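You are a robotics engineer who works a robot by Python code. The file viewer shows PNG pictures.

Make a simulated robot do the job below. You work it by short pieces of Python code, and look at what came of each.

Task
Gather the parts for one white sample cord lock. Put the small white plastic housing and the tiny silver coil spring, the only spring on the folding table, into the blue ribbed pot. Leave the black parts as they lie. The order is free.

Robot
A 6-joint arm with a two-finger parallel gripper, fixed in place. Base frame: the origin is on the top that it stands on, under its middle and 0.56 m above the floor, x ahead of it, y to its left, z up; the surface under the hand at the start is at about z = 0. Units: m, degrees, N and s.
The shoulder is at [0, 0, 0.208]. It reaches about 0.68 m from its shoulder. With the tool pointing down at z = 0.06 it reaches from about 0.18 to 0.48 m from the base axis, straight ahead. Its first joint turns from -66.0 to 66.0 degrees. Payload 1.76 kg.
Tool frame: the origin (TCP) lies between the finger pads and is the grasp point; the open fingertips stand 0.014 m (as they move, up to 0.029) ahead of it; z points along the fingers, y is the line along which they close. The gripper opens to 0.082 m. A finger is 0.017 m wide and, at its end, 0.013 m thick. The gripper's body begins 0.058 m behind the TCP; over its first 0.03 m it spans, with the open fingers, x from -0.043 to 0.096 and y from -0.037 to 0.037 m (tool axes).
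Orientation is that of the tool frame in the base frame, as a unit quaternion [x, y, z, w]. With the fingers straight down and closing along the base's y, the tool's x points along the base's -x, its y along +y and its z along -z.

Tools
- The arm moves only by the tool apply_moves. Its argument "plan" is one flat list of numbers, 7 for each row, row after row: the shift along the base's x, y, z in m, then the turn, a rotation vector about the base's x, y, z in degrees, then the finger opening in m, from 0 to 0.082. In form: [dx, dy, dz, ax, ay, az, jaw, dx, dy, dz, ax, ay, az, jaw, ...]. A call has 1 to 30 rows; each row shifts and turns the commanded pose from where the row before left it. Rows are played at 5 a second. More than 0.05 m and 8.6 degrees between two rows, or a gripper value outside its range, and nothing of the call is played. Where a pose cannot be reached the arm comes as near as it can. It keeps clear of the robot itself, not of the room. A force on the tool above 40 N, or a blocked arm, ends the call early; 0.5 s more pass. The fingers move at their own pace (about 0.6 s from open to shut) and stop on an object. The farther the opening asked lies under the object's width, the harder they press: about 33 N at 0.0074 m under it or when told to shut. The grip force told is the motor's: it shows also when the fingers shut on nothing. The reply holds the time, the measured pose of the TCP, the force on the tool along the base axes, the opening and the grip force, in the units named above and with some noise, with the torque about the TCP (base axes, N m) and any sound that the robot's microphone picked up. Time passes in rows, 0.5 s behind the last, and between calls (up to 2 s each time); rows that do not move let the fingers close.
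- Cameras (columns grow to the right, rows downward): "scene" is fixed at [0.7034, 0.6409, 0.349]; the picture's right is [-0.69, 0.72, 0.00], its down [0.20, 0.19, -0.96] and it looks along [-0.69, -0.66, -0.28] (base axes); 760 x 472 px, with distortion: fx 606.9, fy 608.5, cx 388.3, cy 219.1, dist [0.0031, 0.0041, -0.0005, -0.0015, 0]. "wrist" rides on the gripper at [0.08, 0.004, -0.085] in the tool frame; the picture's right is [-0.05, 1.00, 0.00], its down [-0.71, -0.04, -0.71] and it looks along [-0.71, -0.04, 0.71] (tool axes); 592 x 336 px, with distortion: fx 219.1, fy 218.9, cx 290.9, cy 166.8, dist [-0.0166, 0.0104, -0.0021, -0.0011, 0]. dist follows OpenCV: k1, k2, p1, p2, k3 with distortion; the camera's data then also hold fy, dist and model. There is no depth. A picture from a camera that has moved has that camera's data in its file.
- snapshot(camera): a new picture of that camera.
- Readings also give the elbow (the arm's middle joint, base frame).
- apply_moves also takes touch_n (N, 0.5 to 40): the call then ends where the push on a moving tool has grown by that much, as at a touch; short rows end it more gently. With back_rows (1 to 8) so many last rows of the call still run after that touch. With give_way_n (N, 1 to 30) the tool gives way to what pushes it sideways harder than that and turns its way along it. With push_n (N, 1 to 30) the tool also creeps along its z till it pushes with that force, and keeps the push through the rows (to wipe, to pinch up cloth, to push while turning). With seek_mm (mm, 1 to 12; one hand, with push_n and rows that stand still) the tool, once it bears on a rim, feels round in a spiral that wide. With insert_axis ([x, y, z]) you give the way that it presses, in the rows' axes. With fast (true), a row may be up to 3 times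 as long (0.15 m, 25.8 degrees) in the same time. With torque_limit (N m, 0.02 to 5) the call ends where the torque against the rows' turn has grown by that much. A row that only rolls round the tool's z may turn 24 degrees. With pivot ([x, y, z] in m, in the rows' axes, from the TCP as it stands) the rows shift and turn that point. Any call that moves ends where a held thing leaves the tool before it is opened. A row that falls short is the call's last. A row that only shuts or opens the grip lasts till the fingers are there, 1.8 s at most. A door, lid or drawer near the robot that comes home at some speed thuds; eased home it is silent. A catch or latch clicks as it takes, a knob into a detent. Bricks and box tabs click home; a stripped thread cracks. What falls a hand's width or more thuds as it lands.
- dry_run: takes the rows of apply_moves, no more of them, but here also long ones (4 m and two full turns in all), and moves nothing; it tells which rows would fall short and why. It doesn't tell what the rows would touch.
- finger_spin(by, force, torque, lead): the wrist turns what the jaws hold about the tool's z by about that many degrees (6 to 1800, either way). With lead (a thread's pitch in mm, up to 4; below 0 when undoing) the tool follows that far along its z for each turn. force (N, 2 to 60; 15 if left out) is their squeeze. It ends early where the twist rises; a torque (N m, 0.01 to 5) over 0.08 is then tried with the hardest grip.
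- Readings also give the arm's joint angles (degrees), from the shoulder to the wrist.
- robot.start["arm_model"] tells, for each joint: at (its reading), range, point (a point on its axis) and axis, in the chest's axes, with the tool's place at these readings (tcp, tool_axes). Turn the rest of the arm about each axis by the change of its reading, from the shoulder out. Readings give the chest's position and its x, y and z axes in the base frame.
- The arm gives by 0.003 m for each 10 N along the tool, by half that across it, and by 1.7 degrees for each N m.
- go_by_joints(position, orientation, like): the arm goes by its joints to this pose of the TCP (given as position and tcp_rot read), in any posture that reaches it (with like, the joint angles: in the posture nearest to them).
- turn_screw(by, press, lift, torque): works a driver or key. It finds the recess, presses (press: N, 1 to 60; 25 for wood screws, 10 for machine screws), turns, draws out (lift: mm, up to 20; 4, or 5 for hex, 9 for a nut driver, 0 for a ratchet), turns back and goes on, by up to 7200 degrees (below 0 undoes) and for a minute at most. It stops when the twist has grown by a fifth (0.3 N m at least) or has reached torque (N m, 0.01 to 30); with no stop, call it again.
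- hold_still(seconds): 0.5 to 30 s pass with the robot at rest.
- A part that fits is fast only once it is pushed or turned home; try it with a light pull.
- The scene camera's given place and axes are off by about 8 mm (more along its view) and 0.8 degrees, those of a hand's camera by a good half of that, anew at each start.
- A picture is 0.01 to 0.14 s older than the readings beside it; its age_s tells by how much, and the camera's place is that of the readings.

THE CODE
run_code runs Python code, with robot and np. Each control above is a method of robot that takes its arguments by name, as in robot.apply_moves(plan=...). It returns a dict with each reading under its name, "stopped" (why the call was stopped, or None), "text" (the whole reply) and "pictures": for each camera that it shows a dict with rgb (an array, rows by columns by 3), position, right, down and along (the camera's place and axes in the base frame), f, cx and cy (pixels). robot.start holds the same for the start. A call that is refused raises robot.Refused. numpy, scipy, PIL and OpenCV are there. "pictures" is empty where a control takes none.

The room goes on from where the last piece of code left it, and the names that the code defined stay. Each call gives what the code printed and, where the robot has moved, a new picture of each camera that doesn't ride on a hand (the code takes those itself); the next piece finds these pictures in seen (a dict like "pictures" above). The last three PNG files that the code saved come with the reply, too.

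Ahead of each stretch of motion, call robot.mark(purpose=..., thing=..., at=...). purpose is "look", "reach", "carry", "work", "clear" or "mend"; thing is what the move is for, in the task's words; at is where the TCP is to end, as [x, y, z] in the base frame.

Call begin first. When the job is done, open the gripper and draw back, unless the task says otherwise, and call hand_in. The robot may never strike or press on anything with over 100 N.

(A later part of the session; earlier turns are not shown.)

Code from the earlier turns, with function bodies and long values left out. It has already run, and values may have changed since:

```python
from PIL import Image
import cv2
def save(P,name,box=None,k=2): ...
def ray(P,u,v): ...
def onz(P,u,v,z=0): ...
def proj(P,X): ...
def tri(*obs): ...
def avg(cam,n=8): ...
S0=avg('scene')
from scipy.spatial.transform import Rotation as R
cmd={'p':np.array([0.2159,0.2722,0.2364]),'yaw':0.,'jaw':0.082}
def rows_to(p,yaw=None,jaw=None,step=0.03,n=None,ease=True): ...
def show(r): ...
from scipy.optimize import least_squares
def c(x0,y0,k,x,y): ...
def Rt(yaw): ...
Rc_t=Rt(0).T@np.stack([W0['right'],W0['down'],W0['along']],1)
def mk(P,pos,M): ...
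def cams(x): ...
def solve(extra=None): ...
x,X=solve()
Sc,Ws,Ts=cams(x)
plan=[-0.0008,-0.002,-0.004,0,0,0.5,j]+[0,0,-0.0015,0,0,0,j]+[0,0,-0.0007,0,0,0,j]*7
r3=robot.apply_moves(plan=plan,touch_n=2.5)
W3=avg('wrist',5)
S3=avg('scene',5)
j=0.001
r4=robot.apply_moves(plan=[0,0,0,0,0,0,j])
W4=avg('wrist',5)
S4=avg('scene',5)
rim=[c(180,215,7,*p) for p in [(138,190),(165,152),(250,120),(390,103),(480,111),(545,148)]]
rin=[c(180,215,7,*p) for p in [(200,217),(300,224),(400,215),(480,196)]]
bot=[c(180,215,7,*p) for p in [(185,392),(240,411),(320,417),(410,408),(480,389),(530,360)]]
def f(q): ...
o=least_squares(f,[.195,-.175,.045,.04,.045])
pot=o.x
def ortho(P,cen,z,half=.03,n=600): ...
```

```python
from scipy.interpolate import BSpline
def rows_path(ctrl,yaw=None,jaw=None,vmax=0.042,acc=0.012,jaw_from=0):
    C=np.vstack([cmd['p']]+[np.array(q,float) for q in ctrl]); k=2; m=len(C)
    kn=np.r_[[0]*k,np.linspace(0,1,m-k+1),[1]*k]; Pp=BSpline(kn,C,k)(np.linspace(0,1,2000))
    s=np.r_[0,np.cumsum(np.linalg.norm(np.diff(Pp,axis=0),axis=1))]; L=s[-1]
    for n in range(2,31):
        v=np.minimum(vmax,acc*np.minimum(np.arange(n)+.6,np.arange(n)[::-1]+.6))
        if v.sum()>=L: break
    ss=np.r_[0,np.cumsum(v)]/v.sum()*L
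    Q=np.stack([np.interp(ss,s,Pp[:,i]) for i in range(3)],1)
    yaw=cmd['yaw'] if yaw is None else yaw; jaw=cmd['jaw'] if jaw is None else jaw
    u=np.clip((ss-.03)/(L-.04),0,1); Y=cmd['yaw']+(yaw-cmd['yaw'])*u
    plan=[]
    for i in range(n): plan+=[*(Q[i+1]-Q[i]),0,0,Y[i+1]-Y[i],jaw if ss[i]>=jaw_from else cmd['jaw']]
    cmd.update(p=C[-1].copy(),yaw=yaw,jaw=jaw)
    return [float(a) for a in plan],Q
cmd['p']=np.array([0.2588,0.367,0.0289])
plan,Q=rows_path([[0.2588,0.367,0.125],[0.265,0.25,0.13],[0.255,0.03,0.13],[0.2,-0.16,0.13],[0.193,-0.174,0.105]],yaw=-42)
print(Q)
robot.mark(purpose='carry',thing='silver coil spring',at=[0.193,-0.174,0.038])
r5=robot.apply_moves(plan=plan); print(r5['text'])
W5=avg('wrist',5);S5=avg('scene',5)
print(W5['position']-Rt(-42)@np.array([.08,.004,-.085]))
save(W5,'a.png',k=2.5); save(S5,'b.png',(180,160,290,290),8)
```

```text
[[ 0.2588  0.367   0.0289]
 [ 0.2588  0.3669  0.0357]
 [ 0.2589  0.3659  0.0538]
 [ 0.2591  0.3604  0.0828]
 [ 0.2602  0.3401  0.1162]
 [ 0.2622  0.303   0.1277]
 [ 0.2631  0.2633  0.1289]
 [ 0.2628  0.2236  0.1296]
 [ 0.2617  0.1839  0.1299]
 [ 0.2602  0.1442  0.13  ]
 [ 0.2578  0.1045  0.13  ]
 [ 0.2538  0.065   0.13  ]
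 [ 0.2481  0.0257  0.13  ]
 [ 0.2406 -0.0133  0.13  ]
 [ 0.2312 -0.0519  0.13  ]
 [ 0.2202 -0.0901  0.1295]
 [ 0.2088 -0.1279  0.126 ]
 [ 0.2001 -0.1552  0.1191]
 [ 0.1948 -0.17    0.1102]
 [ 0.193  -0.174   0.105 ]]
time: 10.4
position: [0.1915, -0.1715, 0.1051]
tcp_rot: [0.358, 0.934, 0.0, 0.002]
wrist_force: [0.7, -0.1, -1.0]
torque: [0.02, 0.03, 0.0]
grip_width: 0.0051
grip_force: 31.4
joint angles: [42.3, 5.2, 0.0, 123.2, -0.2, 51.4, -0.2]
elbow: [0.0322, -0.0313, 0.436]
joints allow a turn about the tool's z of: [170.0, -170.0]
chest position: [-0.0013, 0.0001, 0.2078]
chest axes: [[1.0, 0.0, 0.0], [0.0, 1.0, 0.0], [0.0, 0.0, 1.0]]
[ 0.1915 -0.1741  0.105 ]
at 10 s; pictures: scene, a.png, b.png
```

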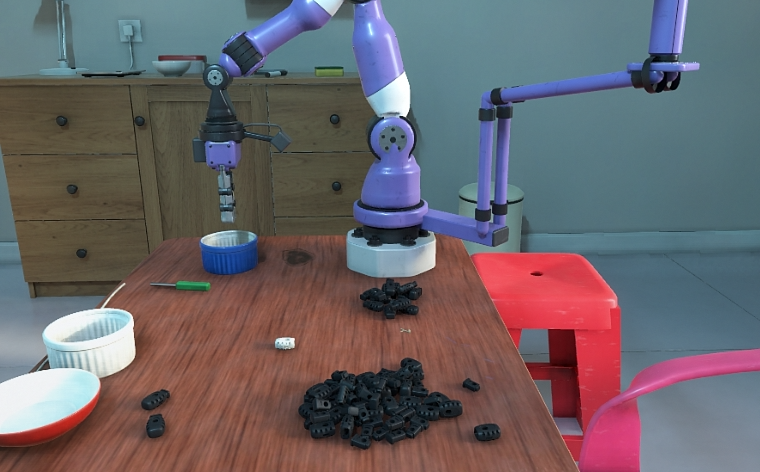

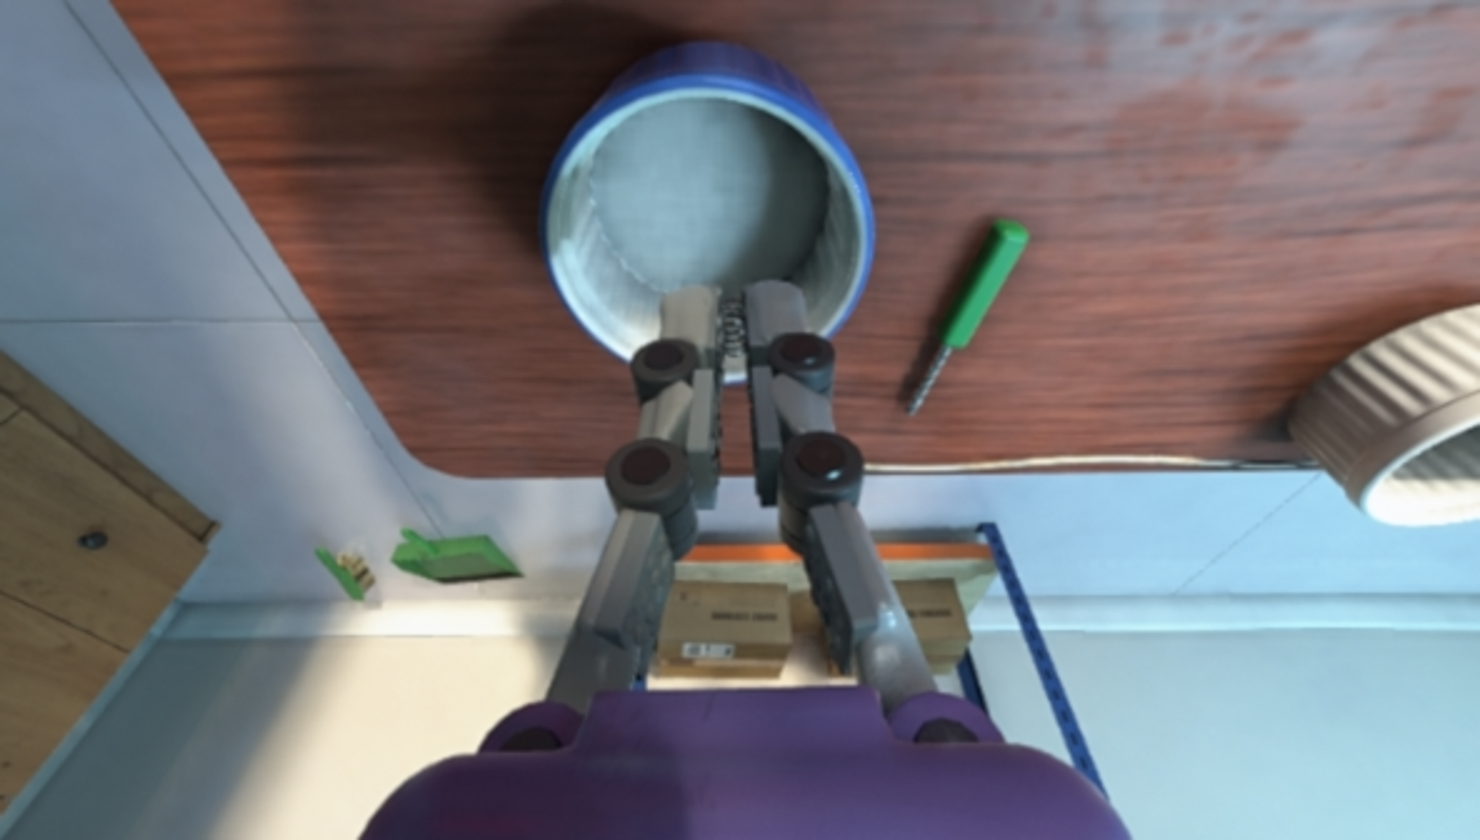

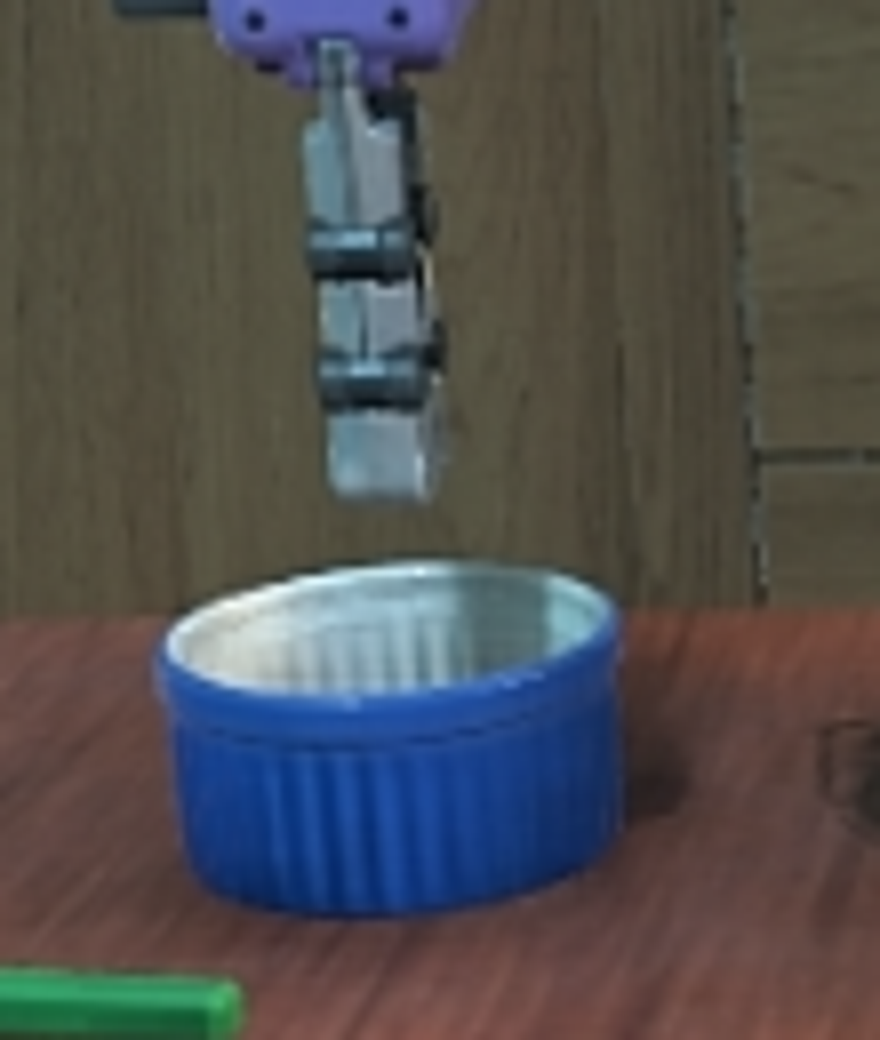

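```python
def wc(P,p,yaw):
    M=Rt(yaw); return mk(P,np.array(p)+M@(np.array([.08,.004,-.085])+x[6:9]),M@R.from_rotvec(x[9:12]).as_matrix()@Rc_t)
Wc5=wc(W5,[.192,-.1733,.105],-42)
def circ(P,pts,z):
    Z=np.array([onz(P,*c(0,0,2.5,*p),z)[:2] for p in pts])
    o=least_squares(lambda q:np.linalg.norm(Z-q[:2],axis=1)-q[2],[*Z.mean(0),.04]); return o.x,np.abs(o.fun).max()
print('rim',circ(Wc5,[(548,235),(570,155),(630,105),(705,88),(780,105),(840,160),(866,235),(850,300),(735,380),(620,352),(570,300)],.0466))
for z in (.003,.006,.009): print('floor',z,circ(Wc5,[(591,185),(603,235),(640,279),(790,272),(820,228),(829,185),(603,140)],z))
```

```text
rim (array([ 0.1896, -0.1803,  0.042 ]), np.float64(0.0006163455545980037))
floor 0.003 (array([ 0.1911, -0.1827,  0.0385]), np.float64(0.0006545496310134333))
floor 0.006 (array([ 0.1903, -0.1817,  0.0378]), np.float64(0.0006435315253543045))
floor 0.009 (array([ 0.1894, -0.1807,  0.0372]), np.float64(0.0006325134195368093))
at 10 s; pictures: none, as the robot has not moved
```

```python
cmd['p']=np.array([.192,-.1733,.105])
robot.mark(purpose='carry',thing='silver coil spring',at=[0.1807,-0.1723,0.035])
r6=robot.apply_moves(plan=rows_path([[0.1807,-0.1723,0.088],[0.1807,-0.1723,0.042]],acc=0.009)); show(r6)
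if r6['stopped'] is None:
    r6=robot.apply_moves(plan=[0,0,-0.0014,0,0,0,0.001]*9,touch_n=2.5); print(r6['text'])
W6=avg('wrist',4)
print(W6['position']-Rt(-42)@np.array([.08,.004,-.085]))
save(W6,'a.png',(160,20,430,280),4)
```

```text
Traceback (most recent call last):
  File "code14", line 4, in <module>
    r6=robot.apply_moves(plan=rows_path([[0.1807,-0.1723,0.088],[0.1807,-0.1723,0.042]],acc=0.009)); show(r6)
Refused: plan must be a list of 7 to 210 entries
at 10 s; pictures: none, as the robot has not moved
```

```python
cmd['p']=np.array([.192,-.1733,.105])
robot.mark(purpose='carry',thing='silver coil spring',at=[0.1807,-0.1723,0.035])
plan,Q=rows_path([[0.1807,-0.1723,0.088],[0.1807,-0.1723,0.042]],acc=0.009); print(Q)
r6=robot.apply_moves(plan=plan); show(r6)
if r6['stopped'] is None:
    r6=robot.apply_moves(plan=[0,0,-0.0014,0,0,0,0.001]*9,touch_n=2.5); print(r6['text'])
W6=avg('wrist',4)
print(W6['position']-Rt(-42)@np.array([.08,.004,-.085]))
save(W6,'a.png',(160,20,430,280),4)
```

```text
[[ 0.192  -0.1733  0.105 ]
 [ 0.19   -0.1731  0.1015]
 [ 0.186  -0.1728  0.0915]
 [ 0.1825 -0.1725  0.0743]
 [ 0.181  -0.1723  0.0568]
 [ 0.1807 -0.1723  0.046 ]
 [ 0.1807 -0.1723  0.042 ]]
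{'stopped': None, 'time': 12.1, 'position': [0.1806, -0.1723, 0.0411], 'tcp_rot': [0.359, 0.933, 0.0, 0.002], 'wrist_force': [-0.3, 0.3, -0.5], 'grip_width': 0.0051, 'grip_force': 31.6}
time: 13.7
position: [0.1801, -0.1718, 0.0362]
tcp_rot: [0.359, 0.933, 0.0, 0.002]
wrist_force: [0.9, 0.2, 1.7]
torque: [-0.03, -0.03, 0.03]
grip_width: 0.0051
grip_force: 31.6
joint angles: [43.8, 15.9, 0.0, 129.7, -0.1, 34.3, -1.8]
elbow: [0.0626, -0.0597, 0.4253]
joints allow a turn about the tool's z of: [170.0, -170.0]
chest position: [-0.0013, 0.0001, 0.2078]
chest axes: [[1.0, 0.0, 0.0], [0.0, 1.0, 0.0], [0.0, 0.0, 1.0]]
stopped in row 5: the force on the tool changed by as much as was asked; the commanded pose now lies on the row's line, as far along as the tool got
[ 0.1806 -0.1734  0.0354]
at 14 s; pictures: scene, a.png
```

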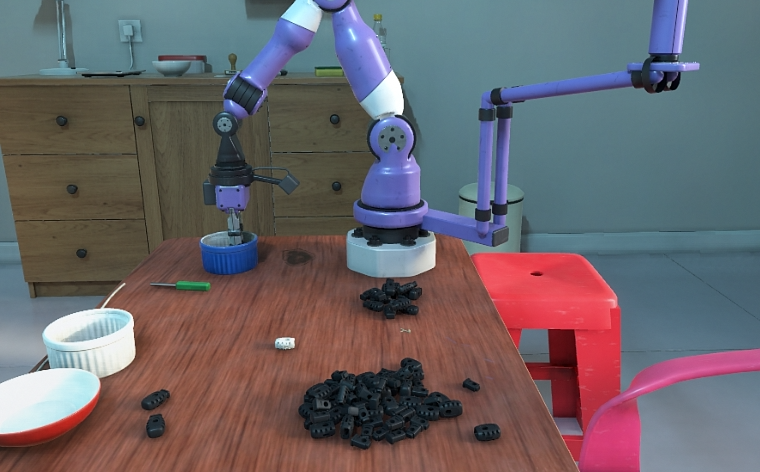

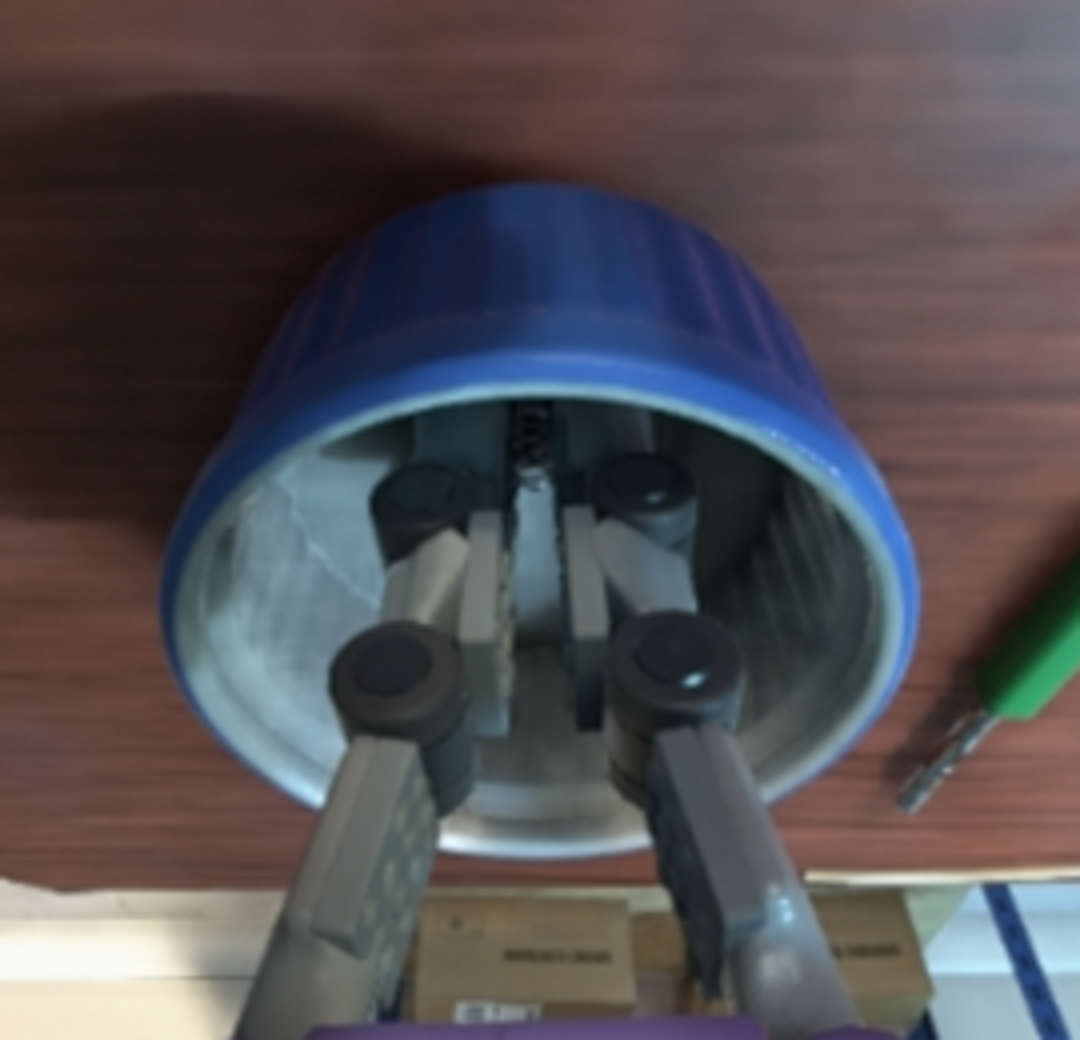

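```python
robot.mark(purpose='clear',thing='silver coil spring',at=[0.184,-0.167,0.105])
r7=robot.apply_moves(plan=[0,0,0.0012,0,0,0,0.014]); show(r7)
cmd.update(p=np.array([.1805,-.1724,.037]),jaw=0.014)
if r7['stopped'] is None and r7['grip_width']>0.011:
    plan,Q=rows_path([[0.1805,-0.1724,0.09],[0.184,-0.167,0.105]])
    r7=robot.apply_moves(plan=plan); print(r7['text'])
W7=avg('wrist',4)
save(W7,'a.png',(200,0,400,170),6)
```

```text
{'stopped': None, 'time': 14.4, 'position': [0.1804, -0.1717, 0.0382], 'tcp_rot': [0.359, 0.933, 0.0, 0.002], 'wrist_force': [-0.8, -0.2, -0.1], 'grip_width': 0.014, 'grip_force': 0.0}
time: 15.9
position: [0.1857, -0.1673, 0.106]
tcp_rot: [0.359, 0.933, 0.0, 0.002]
wrist_force: [0.1, -0.2, 0.2]
torque: [0.02, -0.01, 0.03]
grip_width: 0.014
grip_force: 0.1
joint angles: [42.2, 3.5, 0.0, 125.2, -0.1, 51.1, -0.2]
elbow: [0.0308, -0.0258, 0.4366]
joints allow a turn about the tool's z of: [170.0, -170.0]
chest position: [-0.0013, 0.0001, 0.2078]
chest axes: [[1.0, 0.0, 0.0], [0.0, 1.0, 0.0], [0.0, 0.0, 1.0]]
at 16 s; pictures: scene, a.png
```

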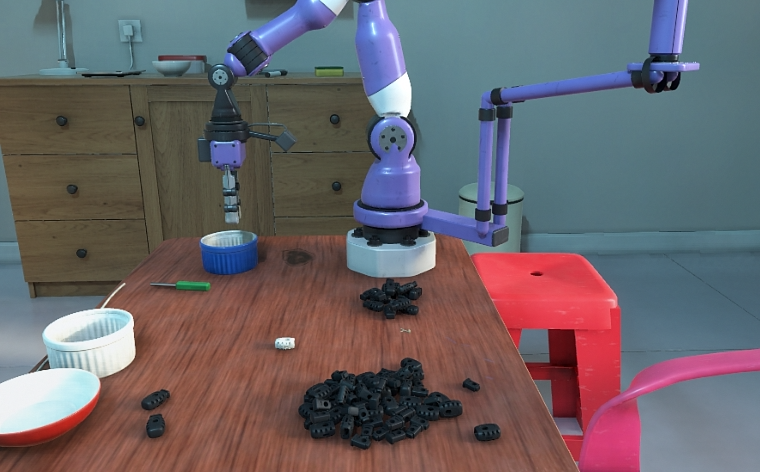

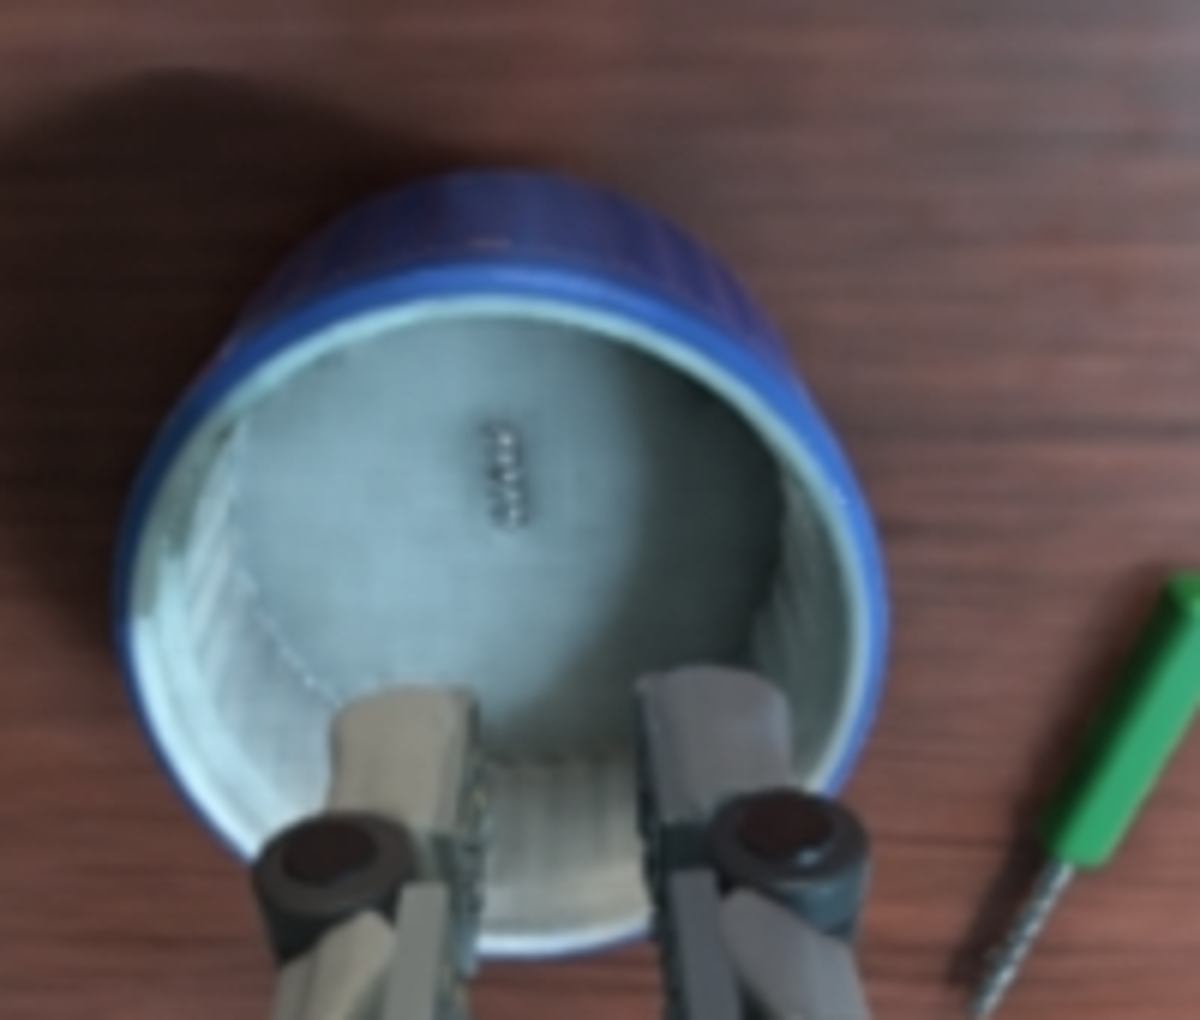

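```python
Wc7=wc(W7,[.185,-.167,.1055],-42); print('spring in pot',onz(Wc7,*c(200,0,6,505,475),.0095))
robot.mark(purpose='reach',thing='white plastic housing',at=[0.3038,0.1077,0.030])
plan,Q=rows_path([[0.215,-0.105,0.125],[0.3038,0.1077,0.11],[0.3038,0.1077,0.052]],jaw=0.032,jaw_from=0.02); print(Q)
r8=robot.apply_moves(plan=plan); print(r8['text'])
W8=avg('wrist',4);S8=avg('scene',4)
print(W8['position']-Rt(-42)@np.array([.08,.004,-.085]))
save(W8,'a.png',(235,60,355,180),9); save(S8,'b.png',(240,280,330,370),9)
```

```text
spring in pot [ 0.1812 -0.1729  0.0095]
[[ 0.184  -0.167   0.105 ]
 [ 0.1868 -0.1614  0.1067]
 [ 0.1942 -0.1462  0.1107]
 [ 0.206  -0.121   0.1152]
 [ 0.2216 -0.0866  0.1186]
 [ 0.2368 -0.0518  0.1195]
 [ 0.2517 -0.0169  0.1186]
 [ 0.2663  0.018   0.1159]
 [ 0.2807  0.0525  0.1094]
 [ 0.2942  0.0847  0.095 ]
 [ 0.3017  0.1026  0.075 ]
 [ 0.3037  0.1073  0.0585]
 [ 0.3038  0.1077  0.052 ]]
time: 18.7
position: [0.3052, 0.1083, 0.0519]
tcp_rot: [0.358, 0.934, -0.001, -0.001]
wrist_force: [-0.5, 0.4, 0.0]
torque: [0.01, -0.01, 0.01]
grip_width: 0.032
grip_force: 0.0
joint angles: [-19.6, 27.1, 0.0, 107.0, 0.0, 46.1, 61.5]
elbow: [0.1191, 0.0424, 0.4018]
joints allow a turn about the tool's z of: [110.0, -230.0]
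chest position: [-0.0013, 0.0001, 0.2078]
chest axes: [[1.0, 0.0, 0.0], [0.0, 1.0, 0.0], [0.0, 0.0, 1.0]]
[0.3056 0.1076 0.0513]
at 19 s; pictures: scene, a.png, b.png
```

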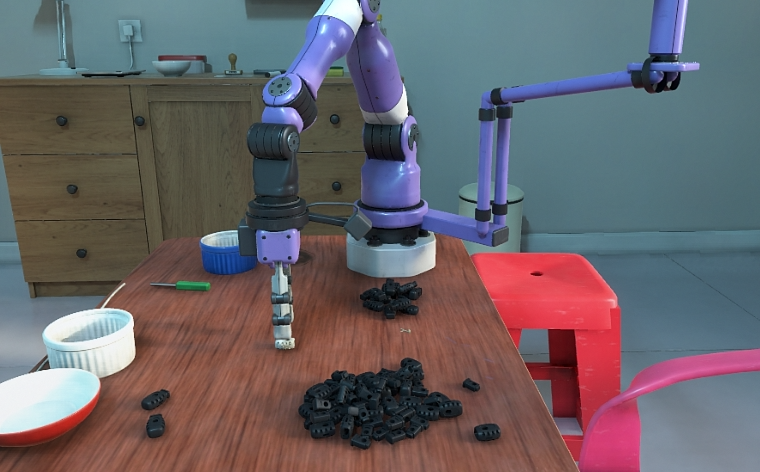

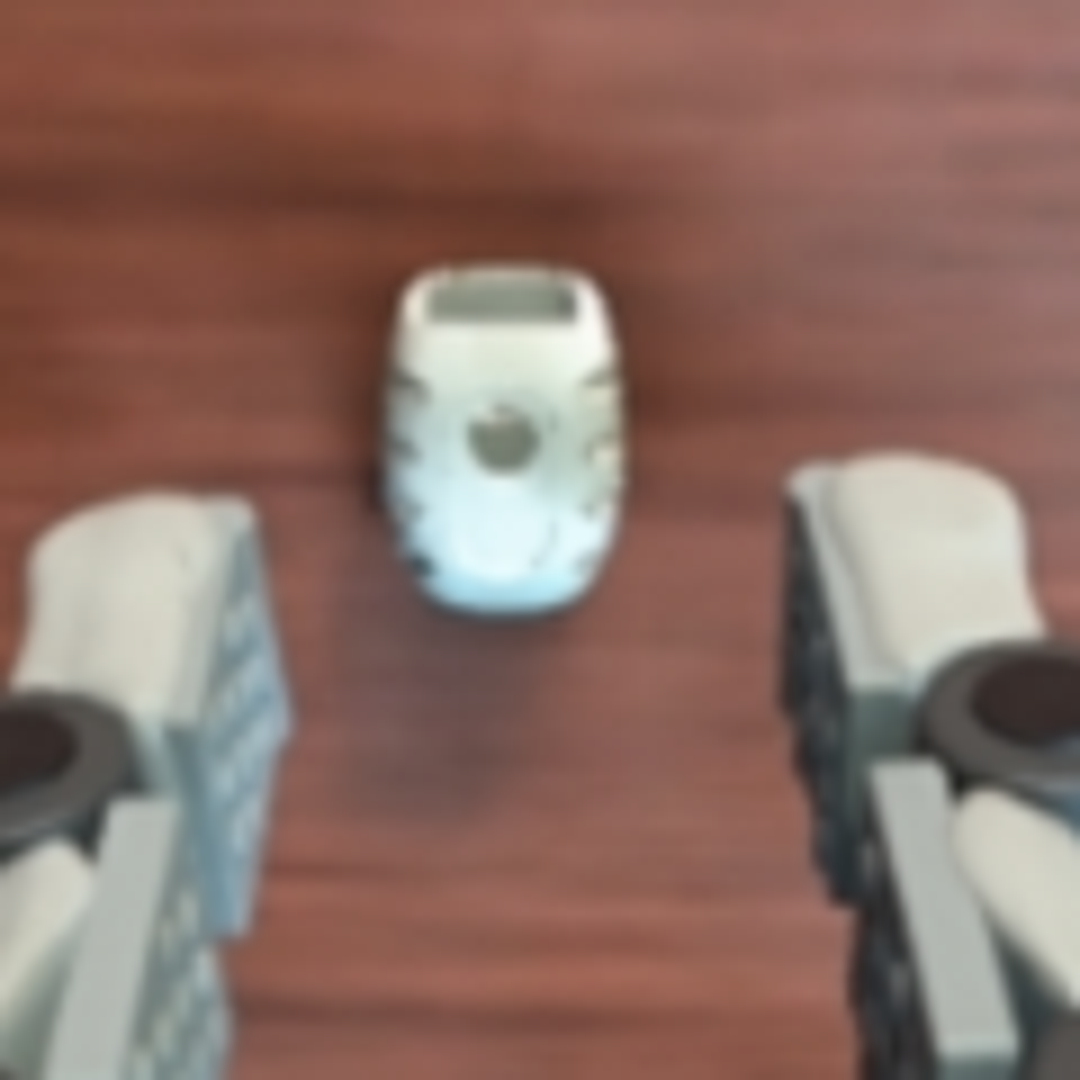

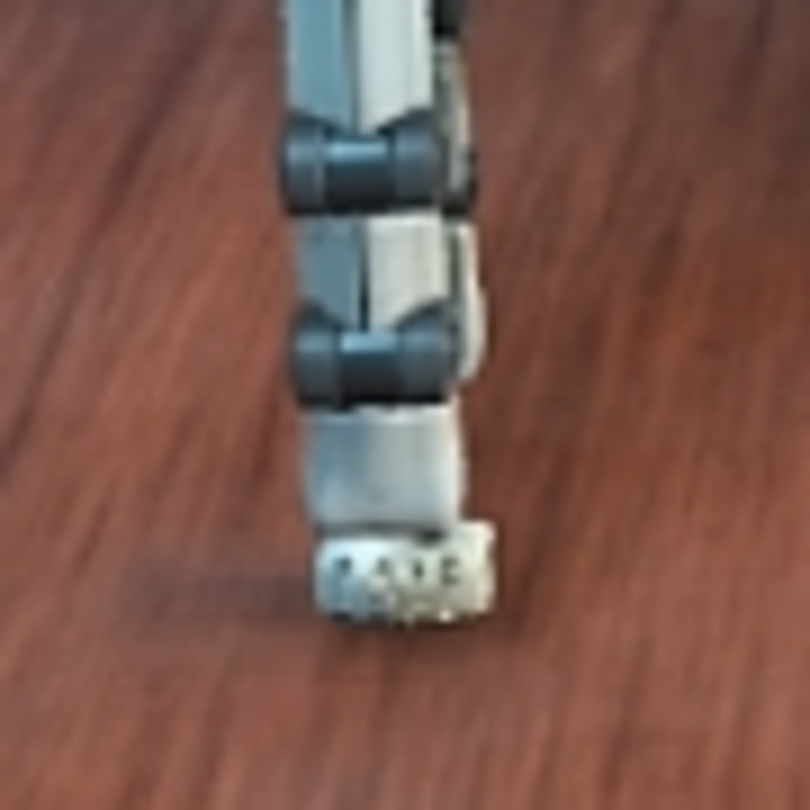

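```python
p8=np.array([.305,.1079,.0517]); Wc8=wc(W8,p8,-42)
H=onz(Wc8,*c(235,60,9,505,442),.005); wid=np.linalg.norm(onz(Wc8,*c(235,60,9,383,450),.005)-onz(Wc8,*c(235,60,9,630,440),.005))
d=H-p8; print(H,d,wid)
assert np.linalg.norm(d[:2])<.005
r9=robot.apply_moves(plan=rows_to([cmd['p'][0]+d[0],cmd['p'][1]+d[1],0.0305],n=3)); show(r9)
if r9['stopped'] is None:
    cmd['jaw']=0.012
    r9=robot.apply_moves(plan=[0,0,0,0,0,0,0.012]); print(r9['text'])
W9=avg('wrist',4);S9=avg('scene',4)
save(W9,'a.png',(235,60,355,180),9); save(S9,'b.png',(240,280,330,370),9)
```

```text
[0.3036 0.1073 0.005 ] [-0.0014 -0.0006 -0.0467] 0.017256354653036727
{'stopped': None, 'time': 19.7, 'position': [0.3041, 0.1067, 0.0297], 'tcp_rot': [0.358, 0.934, -0.001, -0.001], 'wrist_force': [-0.2, -0.6, -0.2], 'grip_width': 0.032, 'grip_force': 0.0}
time: 20.8
position: [0.304, 0.1067, 0.0296]
tcp_rot: [0.358, 0.934, -0.001, -0.001]
wrist_force: [-0.9, 0.3, 0.7]
mean force: [0.07, 0.09, 0.11]
torque: [-0.01, 0.02, -0.01]
grip_width: 0.0167
grip_force: 16.8
joint angles: [-19.3, 30.3, 0.0, 107.9, 0.0, 41.9, 61.3]
elbow: [0.1274, 0.0465, 0.3938]
joints allow a turn about the tool's z of: [110.0, -230.0]
chest position: [-0.0013, 0.0001, 0.2078]
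chest axes: [[1.0, 0.0, 0.0], [0.0, 1.0, 0.0], [0.0, 0.0, 1.0]]
at 21 s; pictures: scene, a.png, b.png
```

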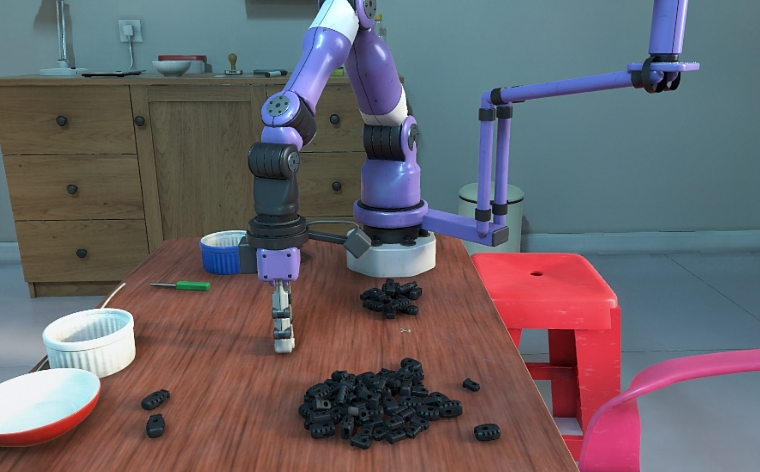

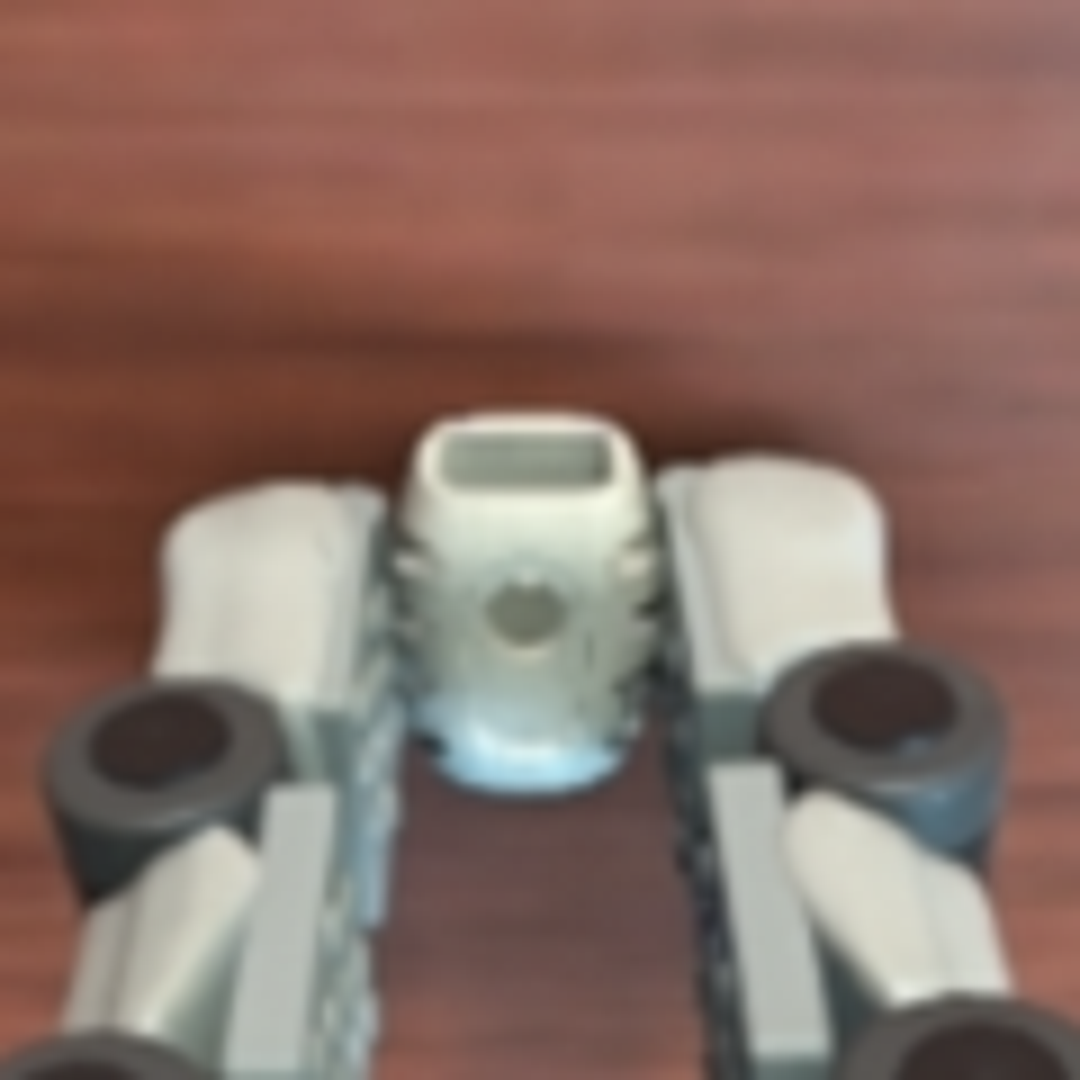

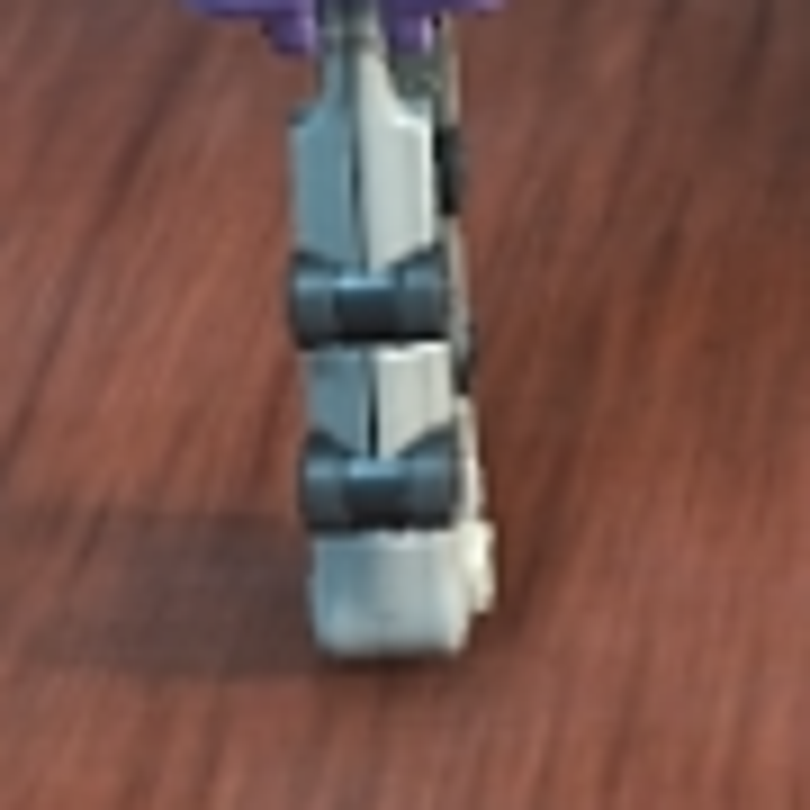

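```python
T=[0.1977,-0.188]; p=cmd['p'].copy()
robot.mark(purpose='carry',thing='white plastic housing',at=[*T,0.0375])
plan,Q=rows_path([[p[0],p[1],0.105],[0.26,-0.02,0.13],[*T,0.135],[*T,0.085],[*T,0.041]],acc=0.008); print(Q)
r10=robot.apply_moves(plan=plan); show(r10)
if r10['stopped'] is None:
    r10=robot.apply_moves(plan=[0,0,-0.0014,0,0,0,0.012]*5,touch_n=2.5); print(r10['text'])
W10=avg('wrist',4)
save(W10,'a.png',(160,20,430,280),4)
```

```text
[[ 0.3024  0.1071  0.0305]
 [ 0.3024  0.107   0.0352]
 [ 0.3021  0.1061  0.0475]
 [ 0.3008  0.1021  0.0672]
 [ 0.2966  0.0896  0.0916]
 [ 0.2874  0.0621  0.112 ]
 [ 0.2748  0.0245  0.1209]
 [ 0.2616 -0.0136  0.1263]
 [ 0.2479 -0.0519  0.1298]
 [ 0.234  -0.0901  0.132 ]
 [ 0.2198 -0.1283  0.1326]
 [ 0.2058 -0.1662  0.1283]
 [ 0.1977 -0.188   0.1062]
 [ 0.1977 -0.188   0.0783]
 [ 0.1977 -0.188   0.0581]
 [ 0.1977 -0.188   0.0457]
 [ 0.1977 -0.188   0.041 ]]
{'stopped': 'stopped in row 8: the held thing left the tool; the commanded pose is now the measured one', 'time': 22.9, 'position': [0.2486, -0.0453, 0.1297], 'tcp_rot': [0.358, 0.934, 0.003, -0.002], 'wrist_force': [-0.2, 0.3, -0.7], 'grip_width': 0.0117, 'grip_force': 0.1}
at 23 s; pictures: scene, a.png
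```

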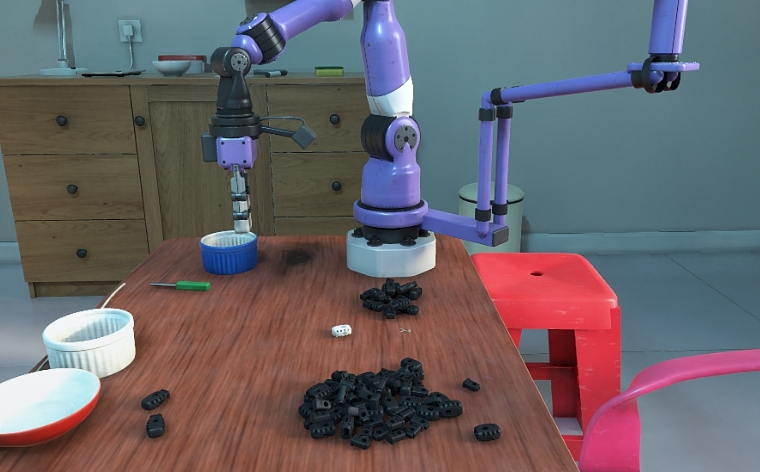

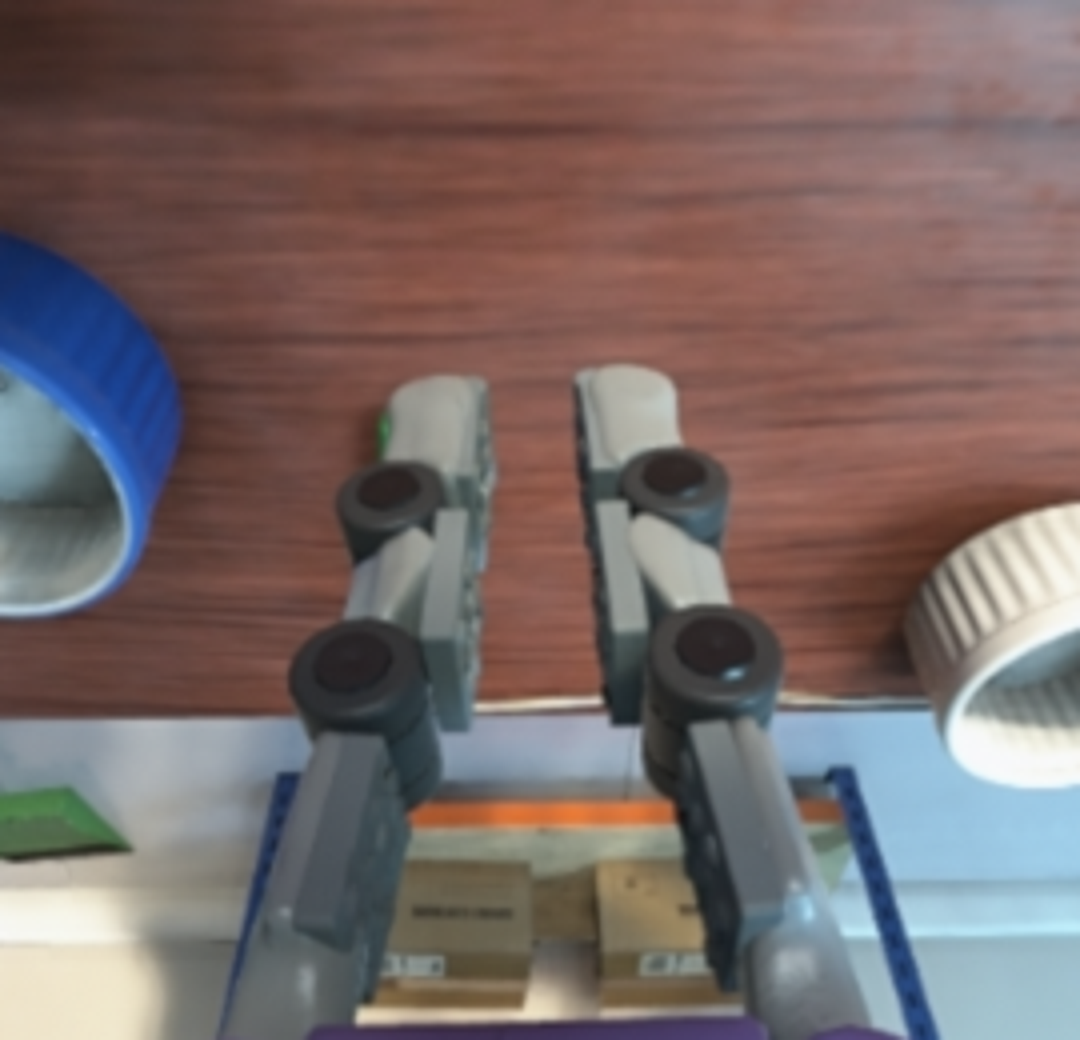

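```python
print(r10['text'])
S10=avg('scene',8); W10=avg('wrist',6)
a=Image.fromarray(S10['rgb']).crop((321,310,361,350)).resize((700,700),Image.BICUBIC)
b=Image.fromarray(S0['rgb']).crop((265,323,305,363)).resize((700,700),Image.BICUBIC)
im=Image.new('RGB',(1400,700));im.paste(a,(0,0));im.paste(b,(700,0));im.save('a.png')
save(W10,'b.png',k=2.5)
D=np.abs(S10['rgb'].astype(int)-S0['rgb']).max(2); save(np.clip(D*4,0,255).astype(np.uint8),'c.png',(0,220,600,472),2.5)
print(onz(Sc,341,330.3,.0045))
```

```text
time: 22.9
position: [0.2486, -0.0453, 0.1297]
tcp_rot: [0.358, 0.934, 0.003, -0.002]
wrist_force: [-0.2, 0.3, -0.7]
torque: [0.0, 0.0, 0.0]
grip_width: 0.0117
grip_force: 0.1
joint angles: [10.8, 1.2, 0.0, 121.5, -0.6, 57.4, 31.6]
elbow: [0.0288, -0.0025, 0.4399]
joints allow a turn about the tool's z of: [140.0, -200.0]
chest position: [-0.0013, 0.0001, 0.2078]
chest axes: [[1.0, 0.0, 0.0], [0.0, 1.0, 0.0], [0.0, 0.0, 1.0]]
stopped in row 8: the held thing left the tool; the commanded pose is now the measured one
[0.237  0.1334 0.0045]
at 23 s; pictures: a.png, b.png, c.png
```

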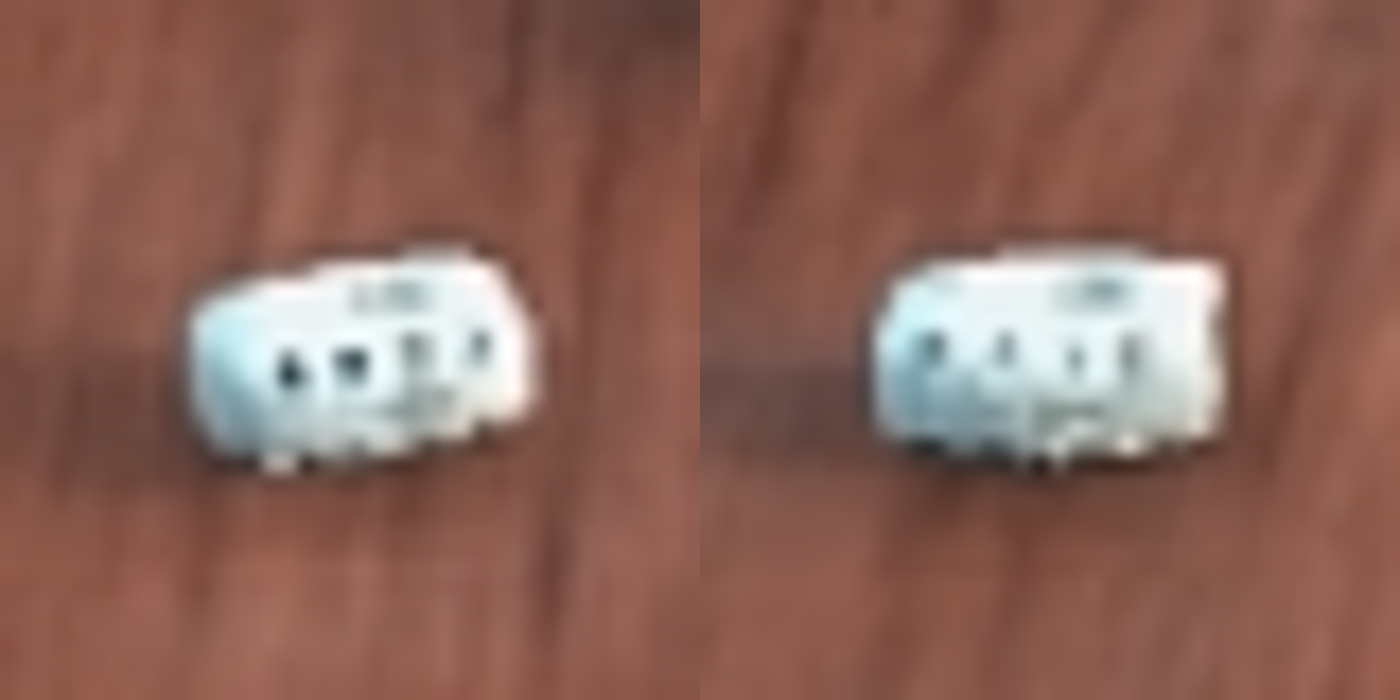

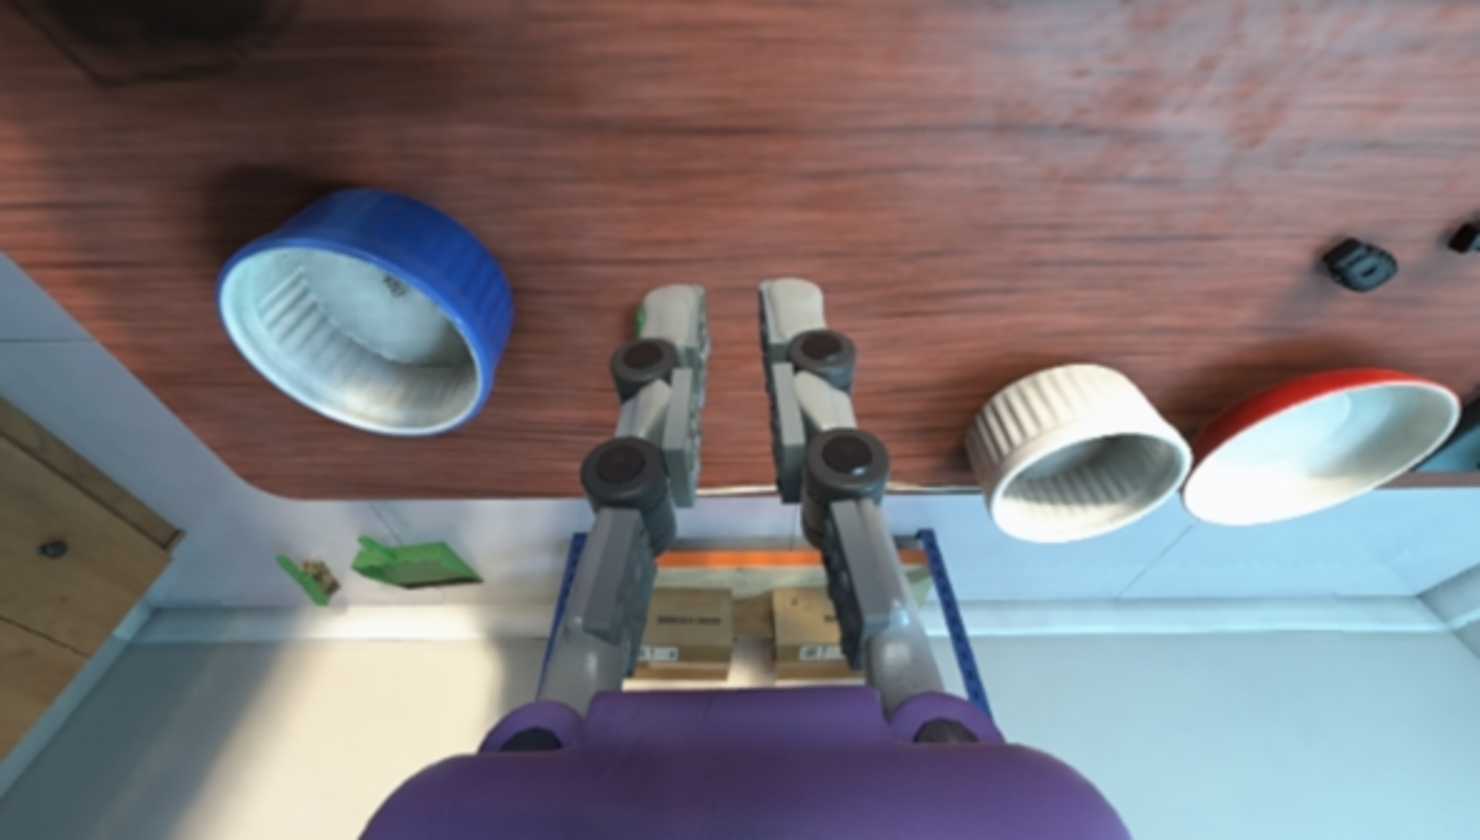

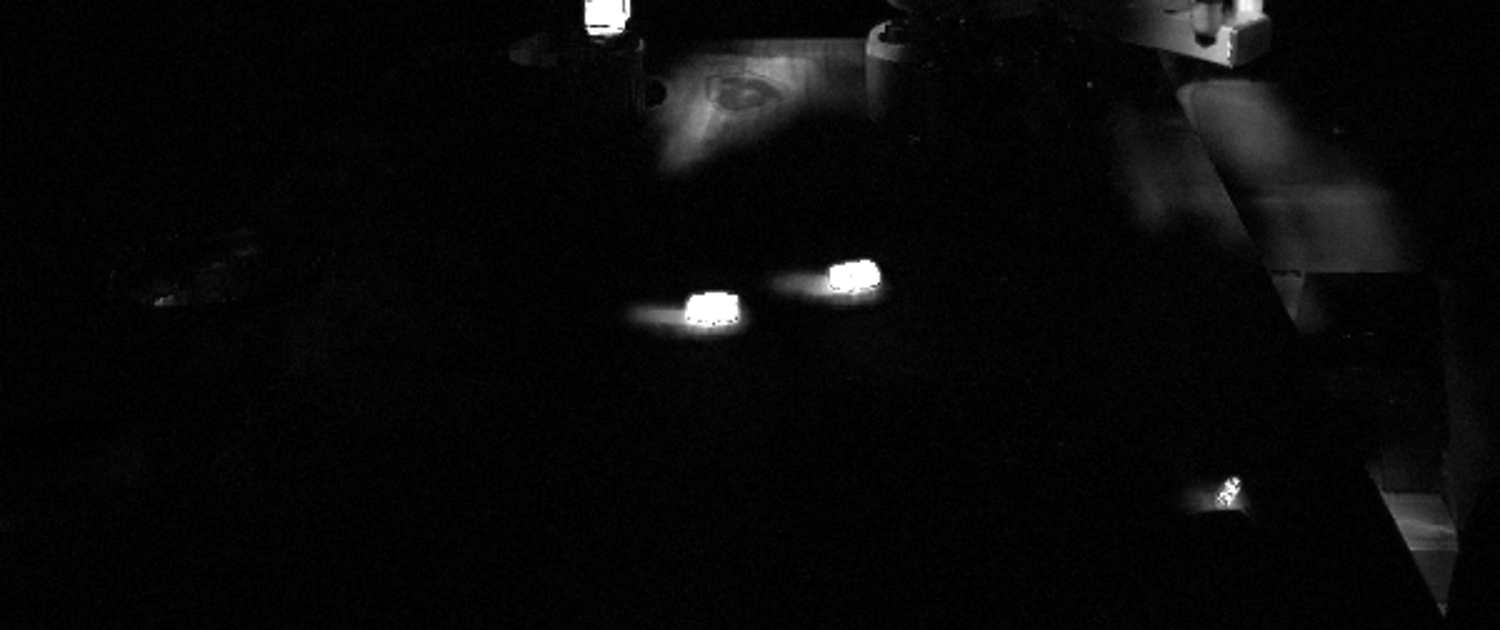

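```python
def ang(a,b): return np.degrees(np.arctan2(*(a-b)[[1,0]]))
print(ang(onz(Sc,*c(321,310,17.5,290,372),.008),onz(Sc,*c(321,310,17.5,480,348),.008)))
print('ref',ang(onz(Sc,*c(265,323,17.5,233,351),.008),onz(Sc,*c(265,323,17.5,432,356),.008)), onz(Sc,*c(265,323,17.5,352,350),.0045))
H2=onz(Sc,*c(321,310,17.5,362,357),.0045); print(H2)
Wc9=wc(W9,[.304,.1067,.0297],-42)
save(np.hstack([ortho(Wc8,H,.005,.02),ortho(Wc9,H,.005,.02)]),'a.png',k=1)
print(robot.dry_run(plan=[H2[0]-.2486,H2[1]+.0453,-.075,0,0,110,.036,0,0,-.025,0,0,0,.036])['text'])
```

```text
-31.753467003618038
ref -50.63808275384254 [0.3037 0.1074 0.0045]
[0.2361 0.1328 0.0045]
every row is in reach
at 23 s; pictures: scene, a.png
```

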